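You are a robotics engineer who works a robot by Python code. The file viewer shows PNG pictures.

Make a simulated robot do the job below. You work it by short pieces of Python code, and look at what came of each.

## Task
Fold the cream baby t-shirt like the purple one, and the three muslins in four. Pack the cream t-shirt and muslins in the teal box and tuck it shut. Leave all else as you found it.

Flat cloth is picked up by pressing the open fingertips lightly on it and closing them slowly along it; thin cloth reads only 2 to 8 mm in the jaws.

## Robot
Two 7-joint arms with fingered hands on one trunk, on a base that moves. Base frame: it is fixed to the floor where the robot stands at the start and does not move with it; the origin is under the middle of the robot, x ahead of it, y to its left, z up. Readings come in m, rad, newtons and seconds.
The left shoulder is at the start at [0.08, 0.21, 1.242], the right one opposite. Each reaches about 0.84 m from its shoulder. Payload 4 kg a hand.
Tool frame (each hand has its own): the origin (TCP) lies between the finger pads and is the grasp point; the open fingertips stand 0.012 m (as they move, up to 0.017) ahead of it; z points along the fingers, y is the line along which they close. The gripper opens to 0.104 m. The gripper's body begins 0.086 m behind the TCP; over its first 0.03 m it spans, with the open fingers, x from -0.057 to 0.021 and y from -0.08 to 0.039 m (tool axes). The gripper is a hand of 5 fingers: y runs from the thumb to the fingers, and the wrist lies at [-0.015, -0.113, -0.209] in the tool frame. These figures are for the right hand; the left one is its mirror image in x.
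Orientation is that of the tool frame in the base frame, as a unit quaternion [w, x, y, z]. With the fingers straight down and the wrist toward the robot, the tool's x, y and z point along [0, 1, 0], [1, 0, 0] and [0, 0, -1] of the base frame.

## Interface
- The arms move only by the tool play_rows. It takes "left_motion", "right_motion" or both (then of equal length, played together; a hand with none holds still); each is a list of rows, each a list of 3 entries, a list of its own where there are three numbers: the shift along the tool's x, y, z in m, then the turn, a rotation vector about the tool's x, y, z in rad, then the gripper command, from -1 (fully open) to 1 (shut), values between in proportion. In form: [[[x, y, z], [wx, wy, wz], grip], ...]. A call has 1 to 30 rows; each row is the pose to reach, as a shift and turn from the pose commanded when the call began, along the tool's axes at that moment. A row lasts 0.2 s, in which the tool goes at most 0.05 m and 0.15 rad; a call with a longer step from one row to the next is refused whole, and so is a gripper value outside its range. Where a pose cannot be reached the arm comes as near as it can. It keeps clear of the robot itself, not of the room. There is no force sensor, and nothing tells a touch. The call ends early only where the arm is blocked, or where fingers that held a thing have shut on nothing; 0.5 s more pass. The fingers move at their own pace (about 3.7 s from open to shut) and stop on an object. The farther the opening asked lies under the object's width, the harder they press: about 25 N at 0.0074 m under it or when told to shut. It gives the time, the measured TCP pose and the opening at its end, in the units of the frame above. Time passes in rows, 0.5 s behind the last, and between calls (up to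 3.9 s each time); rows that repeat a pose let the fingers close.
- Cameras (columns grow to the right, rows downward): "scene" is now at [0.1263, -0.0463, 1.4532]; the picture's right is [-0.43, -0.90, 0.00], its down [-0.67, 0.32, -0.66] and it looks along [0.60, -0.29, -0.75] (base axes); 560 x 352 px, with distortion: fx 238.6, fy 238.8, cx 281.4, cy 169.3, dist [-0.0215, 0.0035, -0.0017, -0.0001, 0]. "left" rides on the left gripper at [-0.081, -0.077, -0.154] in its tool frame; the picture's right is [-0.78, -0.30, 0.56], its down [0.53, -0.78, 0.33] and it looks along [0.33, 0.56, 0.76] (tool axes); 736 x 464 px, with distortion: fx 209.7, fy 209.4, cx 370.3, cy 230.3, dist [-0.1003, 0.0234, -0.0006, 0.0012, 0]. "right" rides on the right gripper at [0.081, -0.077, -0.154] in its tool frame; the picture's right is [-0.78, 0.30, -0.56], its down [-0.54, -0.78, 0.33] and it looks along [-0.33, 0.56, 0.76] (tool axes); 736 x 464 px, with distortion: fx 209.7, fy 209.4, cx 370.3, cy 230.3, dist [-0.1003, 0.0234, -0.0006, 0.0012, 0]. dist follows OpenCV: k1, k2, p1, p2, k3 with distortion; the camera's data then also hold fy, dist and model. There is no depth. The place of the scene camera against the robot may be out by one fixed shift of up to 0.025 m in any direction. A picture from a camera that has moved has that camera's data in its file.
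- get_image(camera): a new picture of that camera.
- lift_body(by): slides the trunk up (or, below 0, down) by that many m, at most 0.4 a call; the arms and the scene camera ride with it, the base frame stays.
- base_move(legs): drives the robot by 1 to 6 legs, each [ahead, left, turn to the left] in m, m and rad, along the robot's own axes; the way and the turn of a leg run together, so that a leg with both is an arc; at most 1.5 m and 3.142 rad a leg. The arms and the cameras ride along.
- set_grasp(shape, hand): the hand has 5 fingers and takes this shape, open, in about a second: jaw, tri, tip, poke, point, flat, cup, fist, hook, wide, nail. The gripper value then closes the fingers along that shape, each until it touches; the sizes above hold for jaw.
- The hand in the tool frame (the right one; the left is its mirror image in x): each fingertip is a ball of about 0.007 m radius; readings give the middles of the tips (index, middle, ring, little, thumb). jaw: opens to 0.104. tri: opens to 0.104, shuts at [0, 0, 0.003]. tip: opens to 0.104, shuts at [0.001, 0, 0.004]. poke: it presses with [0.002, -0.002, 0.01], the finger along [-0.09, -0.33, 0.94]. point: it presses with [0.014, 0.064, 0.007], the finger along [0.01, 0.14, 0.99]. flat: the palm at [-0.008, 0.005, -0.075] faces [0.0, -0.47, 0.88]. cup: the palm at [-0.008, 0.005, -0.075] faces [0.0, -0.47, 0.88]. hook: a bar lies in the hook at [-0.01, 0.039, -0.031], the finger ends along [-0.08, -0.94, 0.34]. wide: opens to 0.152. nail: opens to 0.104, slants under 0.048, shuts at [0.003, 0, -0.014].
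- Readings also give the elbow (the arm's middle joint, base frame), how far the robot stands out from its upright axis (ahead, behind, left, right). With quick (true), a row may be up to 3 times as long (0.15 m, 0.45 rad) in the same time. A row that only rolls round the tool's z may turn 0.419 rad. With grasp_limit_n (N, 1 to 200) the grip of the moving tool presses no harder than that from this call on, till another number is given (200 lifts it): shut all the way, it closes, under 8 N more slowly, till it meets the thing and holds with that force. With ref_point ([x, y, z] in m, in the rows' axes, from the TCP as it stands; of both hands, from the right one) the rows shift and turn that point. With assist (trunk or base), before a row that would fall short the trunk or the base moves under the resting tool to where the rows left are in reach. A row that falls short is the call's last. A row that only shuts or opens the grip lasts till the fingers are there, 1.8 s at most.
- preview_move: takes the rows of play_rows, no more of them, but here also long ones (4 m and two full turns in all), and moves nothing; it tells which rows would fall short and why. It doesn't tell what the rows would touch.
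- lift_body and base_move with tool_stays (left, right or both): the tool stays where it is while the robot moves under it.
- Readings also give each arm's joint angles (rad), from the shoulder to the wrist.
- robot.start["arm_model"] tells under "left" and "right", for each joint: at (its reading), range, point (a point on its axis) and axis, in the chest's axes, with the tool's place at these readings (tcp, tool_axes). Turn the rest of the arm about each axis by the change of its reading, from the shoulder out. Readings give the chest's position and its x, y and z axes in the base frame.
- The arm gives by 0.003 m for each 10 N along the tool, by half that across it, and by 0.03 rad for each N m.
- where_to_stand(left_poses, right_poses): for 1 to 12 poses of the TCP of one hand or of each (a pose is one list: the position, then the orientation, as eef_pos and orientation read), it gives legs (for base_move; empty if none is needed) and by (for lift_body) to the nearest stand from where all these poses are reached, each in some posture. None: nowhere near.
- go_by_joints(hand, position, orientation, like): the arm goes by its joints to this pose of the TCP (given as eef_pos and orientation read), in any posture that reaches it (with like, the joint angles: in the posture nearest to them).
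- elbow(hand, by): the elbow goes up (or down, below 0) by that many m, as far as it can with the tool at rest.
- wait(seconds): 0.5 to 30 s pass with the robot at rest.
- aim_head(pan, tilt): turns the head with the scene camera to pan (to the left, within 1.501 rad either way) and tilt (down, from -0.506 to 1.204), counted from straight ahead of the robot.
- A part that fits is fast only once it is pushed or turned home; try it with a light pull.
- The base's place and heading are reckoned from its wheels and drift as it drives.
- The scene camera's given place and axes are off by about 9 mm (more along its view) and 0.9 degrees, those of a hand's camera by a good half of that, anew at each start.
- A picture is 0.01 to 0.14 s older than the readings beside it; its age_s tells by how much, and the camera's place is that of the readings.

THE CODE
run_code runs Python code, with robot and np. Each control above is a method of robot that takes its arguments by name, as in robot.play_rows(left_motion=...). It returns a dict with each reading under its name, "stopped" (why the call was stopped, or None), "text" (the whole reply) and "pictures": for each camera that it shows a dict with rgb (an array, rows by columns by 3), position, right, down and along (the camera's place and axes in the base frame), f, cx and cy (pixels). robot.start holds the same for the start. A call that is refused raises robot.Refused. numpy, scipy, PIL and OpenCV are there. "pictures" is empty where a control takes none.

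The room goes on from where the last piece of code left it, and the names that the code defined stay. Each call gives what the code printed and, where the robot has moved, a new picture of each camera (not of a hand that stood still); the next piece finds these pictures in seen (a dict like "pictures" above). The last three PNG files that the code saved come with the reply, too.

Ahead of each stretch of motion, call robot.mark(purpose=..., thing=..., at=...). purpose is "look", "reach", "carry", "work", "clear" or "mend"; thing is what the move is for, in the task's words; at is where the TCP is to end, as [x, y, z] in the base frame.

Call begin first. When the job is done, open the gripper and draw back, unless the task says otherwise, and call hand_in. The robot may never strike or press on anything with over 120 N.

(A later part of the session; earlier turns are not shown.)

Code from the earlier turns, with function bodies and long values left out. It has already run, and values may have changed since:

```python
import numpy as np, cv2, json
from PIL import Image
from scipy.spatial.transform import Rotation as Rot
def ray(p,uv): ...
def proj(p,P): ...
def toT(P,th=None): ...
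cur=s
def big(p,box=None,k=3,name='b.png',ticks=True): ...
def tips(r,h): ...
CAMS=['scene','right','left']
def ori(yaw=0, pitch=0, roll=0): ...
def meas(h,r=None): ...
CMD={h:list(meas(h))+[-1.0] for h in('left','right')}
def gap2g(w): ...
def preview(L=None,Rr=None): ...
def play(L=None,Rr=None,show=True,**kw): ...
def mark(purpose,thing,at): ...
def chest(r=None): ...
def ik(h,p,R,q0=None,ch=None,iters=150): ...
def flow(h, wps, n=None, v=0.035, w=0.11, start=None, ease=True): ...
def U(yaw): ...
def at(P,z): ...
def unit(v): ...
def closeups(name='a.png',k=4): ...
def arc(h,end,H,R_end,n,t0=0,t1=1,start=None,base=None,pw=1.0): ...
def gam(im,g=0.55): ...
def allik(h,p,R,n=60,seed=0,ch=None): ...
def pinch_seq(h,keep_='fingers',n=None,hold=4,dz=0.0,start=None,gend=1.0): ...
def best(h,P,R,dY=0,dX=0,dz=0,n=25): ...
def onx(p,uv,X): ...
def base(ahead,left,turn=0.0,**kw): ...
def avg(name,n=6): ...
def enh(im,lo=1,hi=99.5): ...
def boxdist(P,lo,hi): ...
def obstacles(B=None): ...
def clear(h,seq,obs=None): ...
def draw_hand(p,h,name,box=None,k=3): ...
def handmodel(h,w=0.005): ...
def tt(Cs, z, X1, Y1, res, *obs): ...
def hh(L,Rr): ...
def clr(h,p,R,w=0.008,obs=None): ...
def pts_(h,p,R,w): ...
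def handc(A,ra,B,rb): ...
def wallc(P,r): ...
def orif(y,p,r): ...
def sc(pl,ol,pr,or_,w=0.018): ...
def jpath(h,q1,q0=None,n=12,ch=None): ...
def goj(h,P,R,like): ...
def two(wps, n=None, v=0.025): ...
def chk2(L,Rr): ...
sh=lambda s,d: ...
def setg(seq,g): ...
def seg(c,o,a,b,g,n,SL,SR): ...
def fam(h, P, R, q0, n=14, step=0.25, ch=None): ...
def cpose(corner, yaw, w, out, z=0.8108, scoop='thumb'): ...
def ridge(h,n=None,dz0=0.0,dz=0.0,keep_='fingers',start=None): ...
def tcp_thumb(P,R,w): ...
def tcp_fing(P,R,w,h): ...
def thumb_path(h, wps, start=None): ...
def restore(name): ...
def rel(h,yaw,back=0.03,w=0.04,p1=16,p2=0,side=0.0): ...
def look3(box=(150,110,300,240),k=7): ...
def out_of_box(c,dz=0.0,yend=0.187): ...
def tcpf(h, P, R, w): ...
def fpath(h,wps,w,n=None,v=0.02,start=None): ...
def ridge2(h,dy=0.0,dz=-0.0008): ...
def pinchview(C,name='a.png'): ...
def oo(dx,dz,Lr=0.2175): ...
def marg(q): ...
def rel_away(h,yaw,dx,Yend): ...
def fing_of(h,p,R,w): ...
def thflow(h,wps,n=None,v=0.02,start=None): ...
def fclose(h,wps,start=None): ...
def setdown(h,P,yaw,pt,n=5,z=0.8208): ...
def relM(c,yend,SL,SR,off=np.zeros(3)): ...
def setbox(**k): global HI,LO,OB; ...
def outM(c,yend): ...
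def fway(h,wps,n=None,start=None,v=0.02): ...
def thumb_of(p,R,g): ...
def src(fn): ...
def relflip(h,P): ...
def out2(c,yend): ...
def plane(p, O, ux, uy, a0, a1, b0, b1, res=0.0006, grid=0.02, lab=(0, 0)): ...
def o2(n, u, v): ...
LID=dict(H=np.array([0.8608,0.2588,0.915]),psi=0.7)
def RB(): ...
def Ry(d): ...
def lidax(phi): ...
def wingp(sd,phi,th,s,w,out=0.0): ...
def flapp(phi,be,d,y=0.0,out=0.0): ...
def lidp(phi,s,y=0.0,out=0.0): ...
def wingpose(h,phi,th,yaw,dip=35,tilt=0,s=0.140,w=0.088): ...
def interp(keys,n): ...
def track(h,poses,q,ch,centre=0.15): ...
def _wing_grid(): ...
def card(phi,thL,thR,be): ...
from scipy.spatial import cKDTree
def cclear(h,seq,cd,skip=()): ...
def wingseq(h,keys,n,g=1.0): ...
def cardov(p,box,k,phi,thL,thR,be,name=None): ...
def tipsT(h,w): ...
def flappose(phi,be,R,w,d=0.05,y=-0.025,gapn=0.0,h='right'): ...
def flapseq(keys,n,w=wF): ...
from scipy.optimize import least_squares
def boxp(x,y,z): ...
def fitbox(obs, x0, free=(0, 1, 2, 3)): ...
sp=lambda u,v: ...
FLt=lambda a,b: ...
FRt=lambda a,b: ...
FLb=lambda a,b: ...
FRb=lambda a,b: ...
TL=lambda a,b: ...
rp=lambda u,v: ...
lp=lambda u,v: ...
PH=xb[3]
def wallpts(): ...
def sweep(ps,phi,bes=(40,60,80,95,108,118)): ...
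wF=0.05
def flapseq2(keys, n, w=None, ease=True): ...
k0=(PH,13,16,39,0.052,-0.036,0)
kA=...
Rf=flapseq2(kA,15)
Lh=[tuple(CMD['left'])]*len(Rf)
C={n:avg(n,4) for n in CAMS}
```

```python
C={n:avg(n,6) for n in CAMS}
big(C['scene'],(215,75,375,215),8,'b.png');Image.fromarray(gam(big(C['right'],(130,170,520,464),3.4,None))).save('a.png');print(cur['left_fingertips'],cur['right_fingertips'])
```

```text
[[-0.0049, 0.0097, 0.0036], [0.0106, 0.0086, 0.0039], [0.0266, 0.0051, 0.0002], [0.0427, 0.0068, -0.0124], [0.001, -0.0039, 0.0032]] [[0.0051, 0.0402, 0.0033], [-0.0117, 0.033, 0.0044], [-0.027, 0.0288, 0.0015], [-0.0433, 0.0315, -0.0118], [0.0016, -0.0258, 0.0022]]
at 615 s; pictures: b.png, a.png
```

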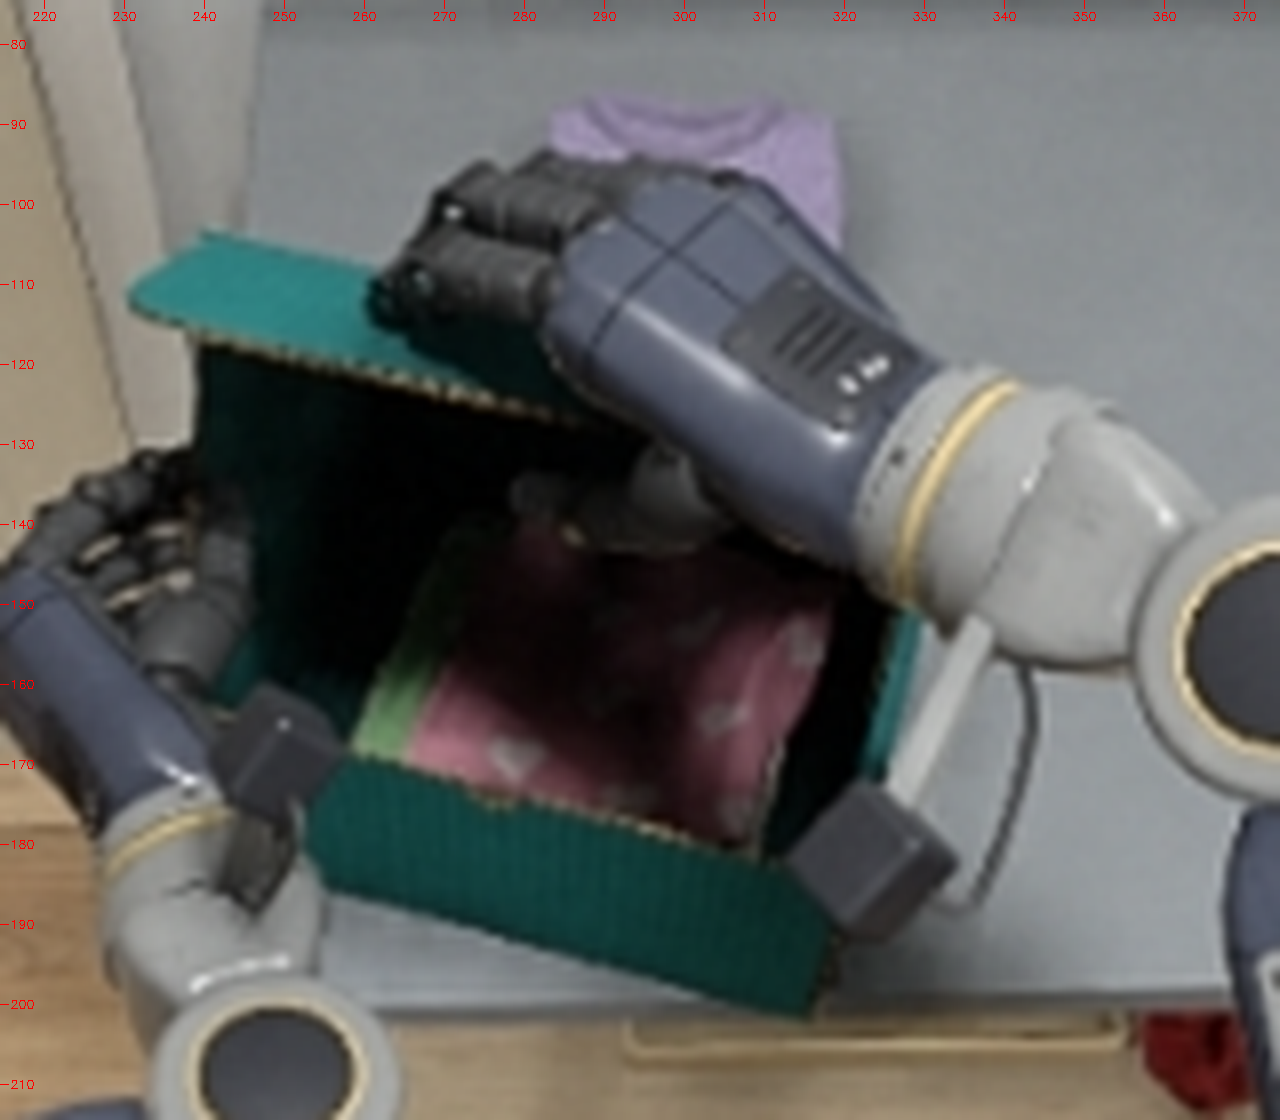

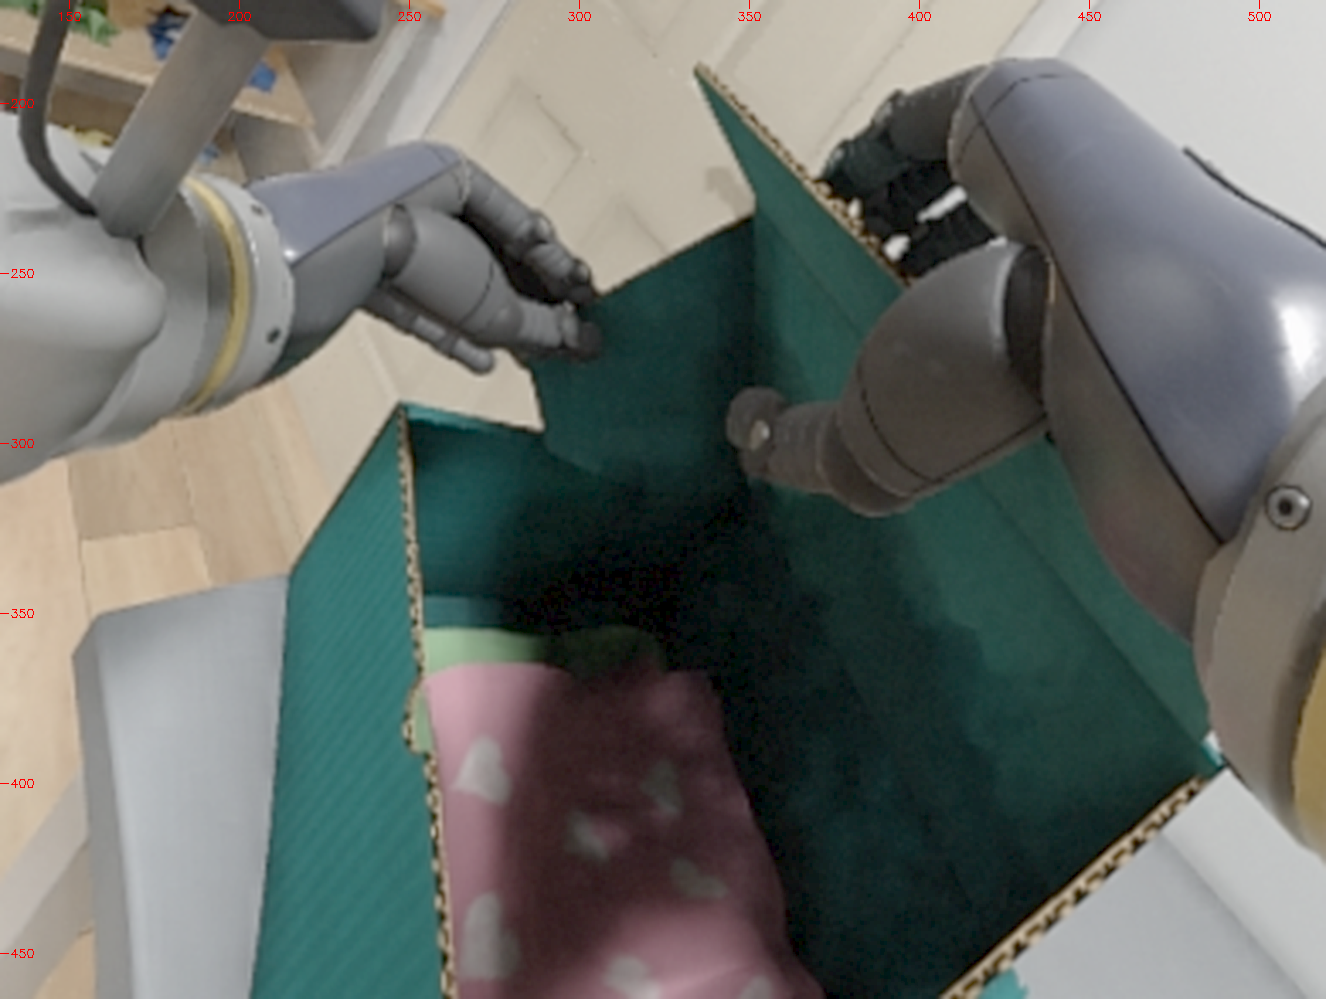

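```python
LID['tilt']=(0.0,0.0)
def RB(): return Rot.from_euler('ZYX',[LID['psi'],LID['tilt'][1],LID['tilt'][0]],degrees=True).as_matrix()
def setx(x): LID['H']=np.array([x[0],x[1],x[5]]);LID['psi']=x[2];LID['tilt']=(x[6],x[7])
def fit6(obs,x0,free,lines=()):
    # x: Hx,Hy,psi,phi,beta,Hz,roll,pitch ; lines: ((camera,pixel), fn giving two points)
    x0=np.array(x0,float);free=list(free)
    def res(v):
        x=x0.copy();x[free]=v;setx(x);r=[(np.array(proj(c,np.array([fn(x[3],x[4])]))[0])-np.array(uv)) for (c,uv),fn in obs]
        for (c,uv),fn in lines:
            A,B_=fn(x[3],x[4]);o_,d=ray(c,uv);n=unit(np.cross(B_-A,d));dist=(A-o_)@n;r.append(np.array([dist/np.linalg.norm((A+B_)/2-o_)*c['f'],0]))
        return np.concatenate(r)
    s=least_squares(res,x0[free],x_scale=np.array([.001,.001,.3,.3,1,.001,.3,.3])[free]);r=res(s.x);x=x0.copy();x[free]=s.x;print(x.round(4),r.reshape(-1,2).round(1).tolist());return x
def pp(n,x0,y0,k): return lambda u,v:(C[n],(x0+u/k-0.5,y0+v/k-0.5))
rp=pp('right',130,170,3.4);sp=pp('scene',215,75,8);lp=pp('left',230,60,2.6)
TR=lambda a,b:lidp(a,0.2005,-0.117)
FT=lambda a,b:(boxp(-0.203,0.12,0.0005),boxp(-0.203,-0.12,0.0005));FB=lambda a,b:(boxp(-0.2045,0.12,-0.111),boxp(-0.2045,-0.12,-0.111));FE=lambda a,b:(flapp(a,b,0.078,0.09),flapp(a,b,0.078,-0.09))
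obs=[(rp(400,403),FLt),(rp(289,576),FLb),(sp(810,1018),FRb),(sp(203,233),TL),(lp(588,375),TL),(rp(1222,768),TR)]
lines=[((rp(448,960)),FT),((lp(245,1020)),FT),(lp(160,670),FT),(sp(400,762),FT),(sp(740,853),FT),(sp(340,893),FB),(rp(255,960),FB),(lp(85,1030),FB),(sp(220,341),FE),(sp(520,411),FE),(lp(760,245),FE),(lp(1200,505),FE),(rp(790,155),FE)]
x6=fit6(obs,[0.82,0.21,-15,39,25,0.915,0,0],range(8),lines)
print([boxp(x,y,-0.114).round(3) for x in(-0.2045,0) for y in(0.1285,-0.1285)])
x4=fit6(obs,[0.82,0.21,-15,39,25,0.915,0,0],range(5),lines);setx(x6)
```

```text
[  0.8187   0.2123 -17.6926  40.1727  21.4719   0.9164   0.0307   0.1901] [[0.7, -0.5], [1.2, -1.4], [1.0, 0.7], [0.1, 1.0], [0.2, 0.3], [0.1, -0.0], [1.2, 0.0], [-1.3, 0.0], [-1.5, 0.0], [0.0, 0.0], [0.0, 0.0], [0.2, 0.0], [0.9, 0.0], [-0.2, 0.0], [0.4, 0.0], [0.4, 0.0], [-1.2, 0.0], [0.9, 0.0], [0.2, 0.0]]
[array([0.663, 0.397, 0.803]), array([0.584, 0.152, 0.803]), array([0.857, 0.335, 0.802]), array([0.779, 0.09 , 0.802])]
[  0.8191   0.2123 -17.7612  39.62    21.1133   0.915    0.       0.    ] [[0.4, 0.4], [1.3, -0.6], [0.9, 0.8], [0.2, 0.8], [0.1, 1.1], [-0.5, -0.5], [0.7, 0.0], [-1.8, 0.0], [-2.0, 0.0], [-0.2, 0.0], [-0.2, 0.0], [0.2, 0.0], [0.9, 0.0], [-0.1, 0.0], [1.1, 0.0], [1.1, 0.0], [-1.7, 0.0], [0.4, 0.0], [0.9, 0.0]]
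at 615 s; pictures: none, as the robot has not moved
```

```python
xs=x4.copy();xs[3]=39.9;xs[4]=21.3;setx(xs);PH=xs[3]
def inflap(T,phi,be):
    P=flapp(phi,be,0);no=flapp(phi,be,0,0,1)-P;ud=flapp(phi,be,1)-P
    return [(round(float((t_-P)@no),4),round(float((t_-P)@ud),4),round(float((t_-P)@RB()[:,1]),4)) for t_ in T]
print(inflap(toT(tips(cur,'right')),PH,21.3))
O=wingp(1,PH,90,0,0);print([(round(float((t_-O)@(wingp(1,PH,90,1,0)-O)),4),round(float((t_-O)@(wingp(1,PH,90,0,1)-O)),4),round(float((t_-O)@RB()[:,1]),4)) for t_ in toT(tips(cur,'left'))])
def flappose2(phi,be,R,w,d,y,gapn=0.0):
    # index fingertip bears on the flap at (d,y)
    P=flapp(phi,be,d,y,0.0085+gapn);return P-R@tipsT('right',w)[0],R,gap2g(w)
for yf,rl in((30,0),(45,0),(45,-10),(60,0),(60,-10)):
  for yy in(0.05,0.075):
    s=''
    for be,pt in((15,12),(45,20),(80,32),(118,45)):
        ps=flappose2(PH,be,ori(yf,pt,rl),0.04,0.066,yy);q,e,pts=ik('right',ps[0],ps[1]);T=inflap(ps[0]+tipsT('right',0.04)@ps[1].T,PH,be)
        s+=' | hh %s m %s n %s'%(hh(None,[ps])[0],marg(q) if e<1e-3 else 'X',[round(a[0]*1000) for a in T[1:]])
    print(yf,rl,yy,s)
```

```text
[(0.0068, 0.0481, 0.0392), (0.0084, 0.0332, 0.0286), (0.0135, 0.0222, 0.018), (0.0294, 0.017, 0.005), (-0.0402, 0.0398, -0.0066)]
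[(0.1582, 0.073, 0.0063), (0.1487, 0.0853, 0.0075), (0.1419, 0.1006, 0.0064), (0.1426, 0.1207, 0.0104), (0.1539, 0.0795, -0.0063)]
30 0 0.05  | hh 0.062 m 0.37 n [15, 26] | hh 0.039 m 0.57 n [9, 14] | hh 0.031 m 0.6 n [2, -1] | hh -0.005 m 0.81 n [-4, -12]
30 0 0.075  | hh 0.058 m 0.41 n [15, 26] | hh 0.032 m 0.64 n [9, 14] | hh 0.012 m 0.66 n [2, -1] | hh -0.019 m 0.87 n [-4, -12]
45 0 0.05  | hh 0.079 m 0.41 n [17, 29] | hh 0.059 m 0.63 n [9, 15] | hh 0.046 m 0.66 n [0, -3] | hh 0.033 m 0.89 n [-6, -18]
45 0 0.075  | hh 0.074 m 0.44 n [17, 29] | hh 0.051 m 0.69 n [9, 15] | hh 0.037 m 0.72 n [0, -3] | hh 0.018 m 0.93 n [-6, -18]
45 -10 0.05  | hh 0.075 m 0.41 n [19, 33] | hh 0.05 m 0.58 n [12, 20] | hh 0.037 m 0.61 n [3, 2] | hh 0.01 m 0.83 n [-4, -13]
45 -10 0.075  | hh 0.071 m 0.44 n [19, 33] | hh 0.042 m 0.65 n [12, 20] | hh 0.023 m 0.67 n [3, 2] | hh -0.009 m 0.88 n [-4, -13]
60 0 0.05  | hh 0.095 m 0.39 n [18, 31] | hh 0.078 m 0.59 n [10, 15] | hh 0.046 m 0.81 n [0, -5] | hh 0.033 m 1.05 n [-7, -21]
60 0 0.075  | hh 0.092 m 0.44 n [18, 31] | hh 0.071 m 0.63 n [10, 15] | hh 0.037 m 0.86 n [0, -5] | hh 0.018 m 1.1 n [-7, -21]
60 -10 0.05  | hh 0.093 m 0.43 n [20, 34] | hh 0.071 m 0.65 n [12, 20] | hh 0.046 m 0.71 n [2, 0] | hh 0.033 m 0.95 n [-6, -17]
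60 -10 0.075  | hh 0.088 m 0.47 n [20, 34] | hh 0.062 m 0.69 n [12, 20] | hh 0.037 m 0.76 n [2, 0] | hh 0.018 m 0.99 n [-6, -17]
at 615 s; pictures: none, as the robot has not moved
```

```python
def thumbpose(phi,be,R,w,d,y,gapn=0.0):
    P=flapp(phi,be,d,y,0.0085+gapn);return P-R@np.array([0,-w/2-0.0075,0.003]),R,gap2g(w)
def split_clear(ps,cd):
    p,R,g=ps;S=handmodel('right',(1-g)/2*0.104);Pp=p+S[:,:3]@R.T;out={}
    for k in('flap','lid'):
        d=cKDTree(cd[k]).query(Pp)[0]-S[:,3]-0.0015;out[k]=[int(round(1000*v)) for v in(d[:60].min(),d[60],d[61:75].min())]
    return out
for yf in(0,15,30):
  for pts_2 in((-8,0,8,12),(5,10,15,20)):
    print(yf,pts_2);q=np.array(cur['right_joint angles'])
    for be,pt in zip((0,40,80,118),pts_2):
        ps=thumbpose(PH,be,ori(yf,pt),0.085,0.064,0.06);ms,Q,pts=track('right',[(ps[0],ps[1])]*12,q,chest());q=Q[-1]
        print('   ',be,ps[0].round(3),'hh',hh(None,[ps])[0],'m',ms[-1],q,pts[3].round(2),split_clear(ps,card(PH,90,88,be)))
```

```text
0 (-8, 0, 8, 12)
    0 [0.732 0.319 1.119] hh 0.121 m 0.2 [-0.46  1.09 -0.18  1.15 -0.11 -1.8   0.53] [0.47 0.16 1.14] {'flap': [61, 0, 2], 'lid': [61, 56, 61]}
    40 [0.706 0.327 1.091] hh 0.083 m 0.27 [-0.53  0.9  -0.18  1.37 -0.25 -1.73  0.57] [0.44 0.16 1.1 ] {'flap': [28, 0, 5], 'lid': [28, 57, 59]}
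    80 [0.707 0.327 1.054] hh 0.043 m 0.46 [-0.56  0.72 -0.18  1.46 -0.37 -1.55  0.62] [0.4  0.14 1.06] {'flap': [25, 1, 6], 'lid': [9, 57, 52]}
    118 [0.733 0.318 1.026] hh 0.028 m 0.64 [-0.54  0.66 -0.16  1.41 -0.42 -1.37  0.63] [0.39 0.13 1.05] {'flap': [26, 1, 4], 'lid': [14, 53, 19]}
0 (5, 10, 15, 20)
    0 [0.732 0.319 1.131] hh 0.115 m 0.3 [-0.52  0.96 -0.16  1.36 -0.29 -1.7   0.52] [0.45 0.16 1.11] {'flap': [76, 0, 1], 'lid': [77, 56, 61]}
    40 [0.705 0.327 1.1  ] hh 0.078 m 0.38 [-0.61  0.79 -0.13  1.5  -0.42 -1.63  0.56] [0.41 0.16 1.07] {'flap': [38, 0, 4], 'lid': [38, 57, 60]}
    80 [0.706 0.327 1.06 ] hh 0.043 m 0.55 [-0.64  0.64 -0.11  1.54 -0.51 -1.45  0.62] [0.37 0.15 1.05] {'flap': [22, 0, 5], 'lid': [15, 57, 57]}
    118 [0.73  0.318 1.033] hh 0.024 m 0.75 [-0.62  0.57 -0.1   1.48 -0.56 -1.26  0.67] [0.36 0.13 1.04] {'flap': [30, 1, 5], 'lid': [20, 53, 27]}
15 (-8, 0, 8, 12)
    0 [0.73  0.332 1.119] hh 0.122 m 0.26 [-0.39  1.11 -0.28  1.15  0.1  -1.74  0.36] [0.48 0.14 1.15] {'flap': [52, 0, 2], 'lid': [52, 56, 61]}
    40 [0.705 0.34  1.091] hh 0.083 m 0.34 [-0.39  0.91 -0.34  1.39  0.02 -1.67  0.43] [0.45 0.13 1.1 ] {'flap': [19, 0, 5], 'lid': [18, 57, 59]}
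    80 [0.705 0.34  1.054] hh 0.043 m 0.54 [-0.37  0.72 -0.38  1.5  -0.09 -1.47  0.47] [0.42 0.11 1.06] {'flap': [14, 1, 5], 'lid': [0, 57, 50]}
    118 [0.731 0.331 1.026] hh 0.028 m 0.72 [-0.33  0.66 -0.38  1.45 -0.12 -1.29  0.45] [0.4  0.1  1.05] {'flap': [25, 1, 4], 'lid': [4, 52, 17]}
15 (5, 10, 15, 20)
    0 [0.73  0.332 1.131] hh 0.116 m 0.37 [-0.41  0.96 -0.26  1.39 -0.03 -1.64  0.35] [0.46 0.14 1.11] {'flap': [67, 0, 1], 'lid': [69, 56, 61]}
    40 [0.703 0.34  1.1  ] hh 0.079 m 0.45 [-0.44  0.78 -0.29  1.55 -0.13 -1.56  0.41] [0.42 0.13 1.07] {'flap': [32, 0, 4], 'lid': [32, 56, 59]}
    80 [0.704 0.339 1.06 ] hh 0.043 m 0.64 [-0.43  0.63 -0.3   1.59 -0.21 -1.37  0.44] [0.39 0.11 1.04] {'flap': [10, 0, 5], 'lid': [6, 57, 54]}
    118 [0.729 0.33  1.033] hh 0.028 m 0.86 [-0.39  0.54 -0.3   1.54 -0.25 -1.15  0.45] [0.37 0.1  1.03] {'flap': [26, 1, 4], 'lid': [10, 53, 24]}
30 (-8, 0, 8, 12)
    0 [0.725 0.344 1.119] hh 0.113 m 0.31 [-0.33  1.13 -0.37  1.13  0.31 -1.69  0.17] [0.49 0.13 1.15] {'flap': [44, 0, 3], 'lid': [44, 56, 61]}
    40 [0.7   0.352 1.091] hh 0.081 m 0.41 [-0.28  0.93 -0.46  1.39  0.27 -1.6   0.26] [0.47 0.1  1.11] {'flap': [19, 0, 5], 'lid': [16, 56, 58]}
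    80 [0.701 0.351 1.054] hh 0.043 m 0.62 [-0.22  0.75 -0.52  1.5   0.19 -1.39  0.27] [0.43 0.08 1.07] {'flap': [14, 1, 5], 'lid': [1, 56, 49]}
    118 [0.726 0.343 1.026] hh 0.028 m 0.81 [-0.16  0.68 -0.53  1.45  0.18 -1.2   0.22] [0.42 0.07 1.06] {'flap': [19, 1, 3], 'lid': [3, 52, 15]}
30 (5, 10, 15, 20)
    0 [0.725 0.344 1.131] hh 0.118 m 0.43 [-0.31  0.98 -0.33  1.39  0.22 -1.58  0.17] [0.47 0.12 1.12] {'flap': [58, 0, 2], 'lid': [63, 56, 61]}
    40 [0.699 0.352 1.1  ] hh 0.081 m 0.52 [-0.29  0.8  -0.4   1.56  0.15 -1.48  0.23] [0.44 0.1  1.08] {'flap': [32, 0, 4], 'lid': [30, 56, 59]}
    80 [0.699 0.351 1.06 ] hh 0.043 m 0.72 [-0.26  0.64 -0.44  1.6   0.09 -1.29  0.23] [0.4  0.08 1.05] {'flap': [10, 0, 5], 'lid': [4, 56, 52]}
    118 [0.724 0.341 1.033] hh 0.028 m 0.94 [-0.2   0.56 -0.44  1.55  0.09 -1.07  0.18] [0.38 0.07 1.04] {'flap': [20, 1, 3], 'lid': [8, 52, 20]}
at 615 s; pictures: none, as the robot has not moved
```

```python
P=flapp(PH,21.3,0);no=flapp(PH,21.3,0,0,1)-P;ud=flapp(PH,21.3,1)-P;p0,R0_,g0=CMD['right'];wT=0.095
Ra=flow('right',[(p0+no*0.022+ud*0.010,None,None),(p0+no*0.032+ud*0.052,ori(44,38),gap2g(0.056)),(np.array([0.652,0.300,1.162]),ori(26,22),gap2g(0.078)),(np.array([0.695,0.325,1.168]),ori(12,10),gap2g(wT))],n=17)
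t=preview(None,Ra);print(hh(None,Ra))
for be in(21.3,10,0): print(be,[split_clear(ps,card(PH,90,88,be))['flap'] for ps in Ra[1::2]])
```

```text
right max step [0.021 0.069] rows 17
every row is in reach
right fingertips at the last pose, as now bent (base frame): [[0.806, 0.035, 1.172], [0.797, 0.02, 1.17], [0.789, 0.006, 1.173], [0.786, -0.01, 1.186], [0.739, 0.043, 1.162]]
(0.06, 5)
21.3 [[6, 22, -15], [16, 16, 12], [34, 16, 18], [52, 22, 25], [67, 30, 34], [76, 34, 39], [85, 37, 42], [91, 40, 44]]
10 [[-5, 30, -14], [5, 32, 21], [22, 27, 27], [38, 25, 27], [52, 27, 31], [61, 29, 33], [72, 29, 34], [81, 29, 34]]
0 [[-7, 36, -6], [-5, 44, 30], [12, 39, 39], [28, 34, 35], [39, 32, 35], [48, 31, 35], [59, 29, 33], [70, 26, 31]]
at 615 s; pictures: scene
```

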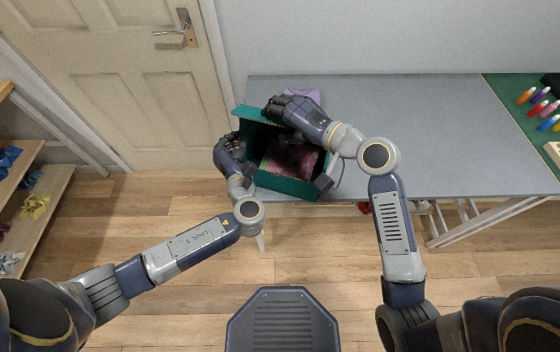

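```python
mark('mend','teal box: it turned under the push on its flap; new hold with the thumb',Ra[-1][0]);play(None,Ra);C={n:avg(n,4) for n in CAMS}
cardov(C['right'],(100,150,480,464),3.2,PH,90,88,21,'a.png');cardov(C['scene'],(215,75,375,215),7,PH,90,88,21,'b.png');cardov(C['left'],(230,60,736,464),2.6,PH,90,88,21,'c.png');
```

```text
left T [0.6997 0.3707 0.9865] err mm [-0.3  1.   1.2] rot [ 0.003 -0.003 -0.003] gap 0.0025 q [0.927, 0.436, -1.955, 1.585, -1.103, -1.321, 3.012] elb [0.31 0.59 1.03]
right T [0.6942 0.3259 1.1693] err mm [-0.8  0.9  1.3] rot [-0.  0.  0.] gap 0.0933 q [-0.431, 0.944, -0.297, 1.604, -0.115, -1.775, 0.422] elb [0.45 0.14 1.11]
t 618.7 chest [0.1652 0.2602 1.2987]
at 619 s; pictures: scene, right, a.png, b.png, c.png
```

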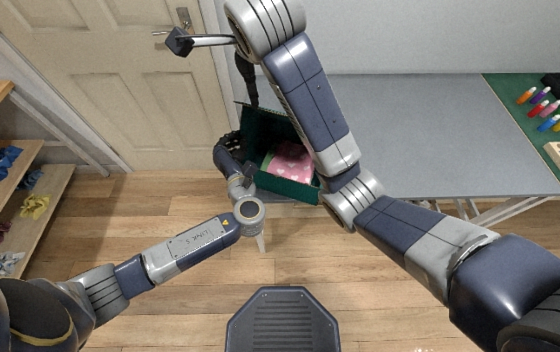

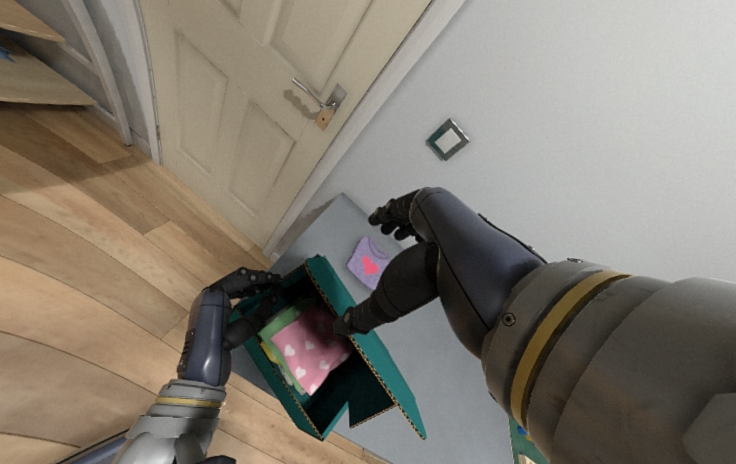

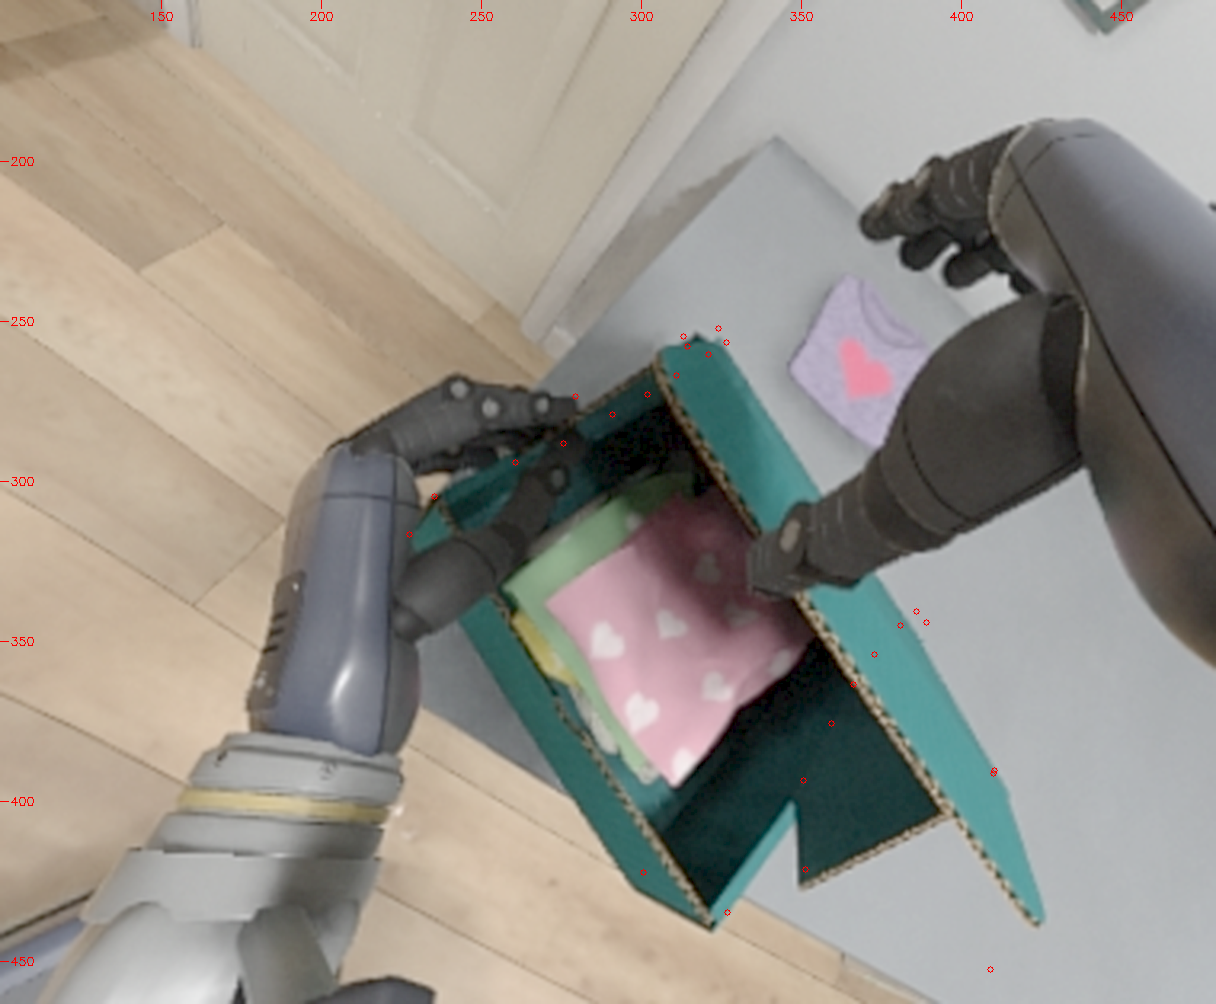

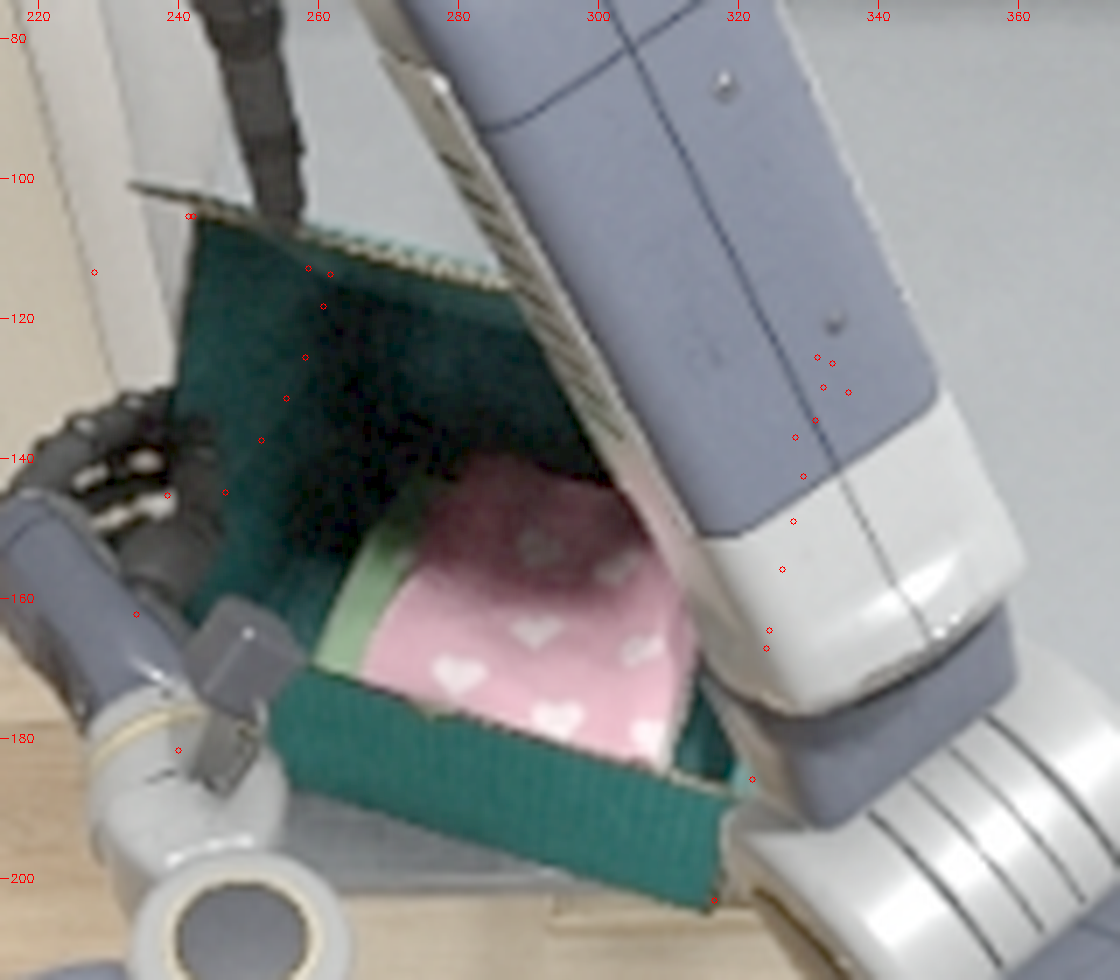

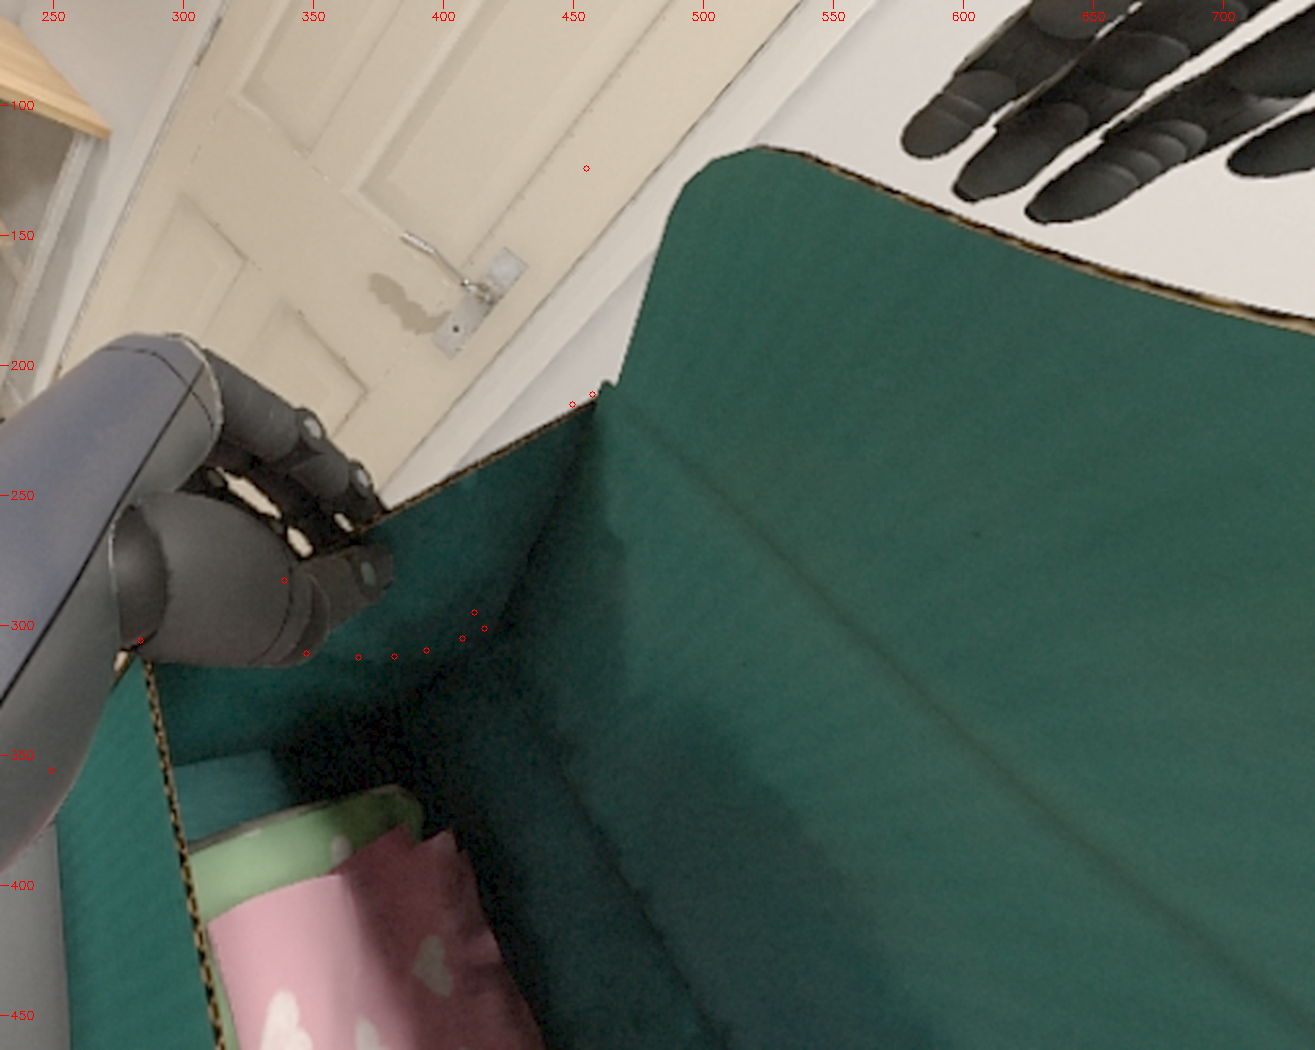

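```python
rp=pp('right',100,150,3.2);sp=pp('scene',215,75,7);lp=pp('left',230,60,2.6)
WRc=lambda a,b:wingp(-1,a,88.5,0.156,0.103)
obs=[(rp(712,931),FRt),(rp(636,886),FRb),(rp(438,494),FLt),(sp(711,912),FRb),(lp(606,381),TL),(rp(696,336),TL),(rp(801,888),WRc)]
lines=[((lp(218,1020)),FT),(lp(150,670),FT),(sp(330,676),FT),(sp(700,789),FT),(sp(320,805),FB),(lp(75,1030),FB),(sp(240,224),FE),(sp(490,280),FE),(lp(830,167),FE),(lp(1280,318),FE),(rp(700,447),FE),(rp(930,783),FE)]
x6=fit6(obs,[0.82,0.21,-18,39,5,0.915,0,0],range(8),lines)
x4=fit6(obs,[0.82,0.21,-18,39,5,0.915,0,0],range(5),lines);print([boxp(x,y,-0.114).round(3) for x in(-0.2045,0) for y in(0.1285,-0.1285)],boxp(-0.102,0,0))
```

```text
[  0.812    0.2063 -19.9775  38.0084   6.4615   0.9174   0.241   -0.7147] [[0.3, 0.2], [-0.3, -0.1], [-0.9, 0.8], [-0.1, 0.3], [-0.1, -0.3], [-0.2, -0.1], [0.1, 0.3], [-0.3, 0.0], [0.1, 0.0], [0.7, 0.0], [0.5, 0.0], [2.1, 0.0], [0.0, 0.0], [0.6, 0.0], [-0.7, 0.0], [0.1, 0.0], [-0.4, 0.0], [0.8, 0.0], [-0.5, 0.0]]
[  0.8113   0.2069 -19.8791  37.8986   6.8895   0.915    0.       0.    ] [[0.2, 0.7], [-0.9, 1.1], [-1.5, 1.2], [-0.1, 0.8], [-1.1, 0.5], [-0.2, -0.6], [0.3, 0.0], [-1.1, 0.0], [-1.1, 0.0], [0.4, 0.0], [0.4, 0.0], [1.4, 0.0], [-1.5, 0.0], [1.0, 0.0], [-0.1, 0.0], [-2.0, 0.0], [-2.3, 0.0], [1.9, 0.0], [1.1, 0.0]]
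[array([0.663, 0.397, 0.801]), array([0.575, 0.156, 0.801]), array([0.855, 0.328, 0.801]), array([0.768, 0.086, 0.801])] [0.7154 0.2416 0.915 ]
at 619 s; pictures: none, as the robot has not moved
```

```python
pL,RL,gL=CMD['left'];piv=pL+RL@np.array([0,0,0.003])
def yawL(a,tl=0.0,d=(0,0,0)):
    R=Rot.from_euler('z',a,degrees=True).as_matrix()@RL;R=R@Rot.from_rotvec([0,np.radians(tl),0]).as_matrix()
    return piv+np.array(d)-R@np.array([0,0,0.003]),R,1.0
u=np.arange(1,11)/10;u=0.55*u+0.45*(3*u*u-2*u**3)
for tl in(0,6,-6):
    L=[yawL(20*x,tl*x) for x in u];t=preview(L,None);q,e,pts=ik('left',*L[-1][:2]);print(tl,L[-1][1][:,2].round(2),q.round(2),round(e,4),hh(L,None),(L[-1][0]+L[-1][1]@[0.015,-0.113,-0.209]).round(3))
```

```text
left max step [0.    0.042] rows 10
every row is in reach
left fingertips at the last pose, as now bent (base frame): [[0.796, 0.081, 0.993], [0.791, 0.085, 0.975], [0.786, 0.086, 0.96], [0.772, 0.096, 0.948], [0.788, 0.07, 0.985]]
0 [ 0.97  0.04 -0.23] [ 0.14  0.33 -1.16  1.34 -1.17 -1.64  2.98] 0.0 (0.085, 9) [0.494 0.251 1.003]
left max step [0.    0.046] rows 10
every row is in reach
left fingertips at the last pose, as now bent (base frame): [[0.796, 0.081, 0.992], [0.79, 0.085, 0.976], [0.783, 0.087, 0.961], [0.768, 0.097, 0.951], [0.788, 0.07, 0.985]]
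6 [ 0.94  0.05 -0.33] [ 0.18  0.41 -1.27  1.38 -0.99 -1.73  2.9 ] 0.0 (0.068, 9) [0.499 0.248 1.024]
left max step [0.    0.042] rows 10
left hand would fall short: row 8, 9, 10 (row 8: joint 7 at its end (1 is at the shoulder); short by 0.001 m and 0.052 rad; another posture of the arm reaches the last pose; with assist the robot looks for a place from which the rows are in reach)
left fingertips at the last pose, as now bent (base frame): [[0.795, 0.081, 0.993], [0.793, 0.084, 0.975], [0.789, 0.085, 0.959], [0.776, 0.094, 0.946], [0.788, 0.07, 0.985]]
-6 [ 0.99  0.02 -0.13] [-0.86  0.16  0.17  1.34 -1.57 -1.35  2.98] 0.0149 (0.097, 2) [0.491 0.254 0.981]
at 619 s; pictures: scene
```

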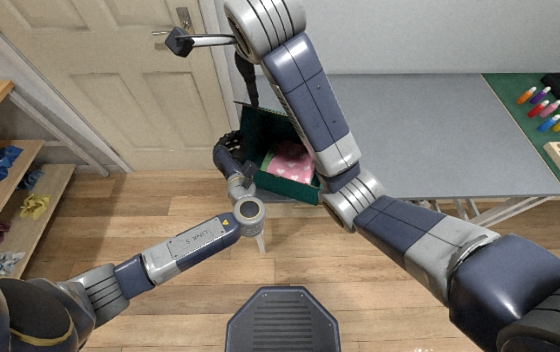

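```python
u=np.arange(1,13)/12;u=0.55*u+0.45*(3*u*u-2*u**3);L=[yawL(20*x,0) for x in u]
mark('mend','teal box, turn it back square',L[-1][0]);play(L,None);C={n:avg(n,4) for n in CAMS}
Image.fromarray(gam(big(C['right'],(100,150,480,464),3.2,None))).save('a.png');Image.fromarray(gam(big(C['scene'],(215,75,375,215),7,None))).save('b.png');Image.fromarray(gam(big(C['left'],(230,60,736,464),2.6,None))).save('c.png')
```

```text
left T [0.6993 0.3698 0.9858] err mm [-0.6  1.1  0.5] rot [0.001 0.    0.003] gap 0.0025 q [0.222, 0.363, -1.29, 1.354, -1.115, -1.681, 2.997] elb [0.34 0.51 1.02]
right T [0.6942 0.3254 1.1691] err mm [-0.8  0.4  1.1] rot [-0.     0.    -0.003] gap 0.0933 q [-0.429, 0.944, -0.297, 1.602, -0.113, -1.775, 0.421] elb [0.46 0.14 1.11]
t 621.5 chest [0.165  0.2598 1.2985]
at 621 s; pictures: scene, left, a.png, b.png, c.png
```

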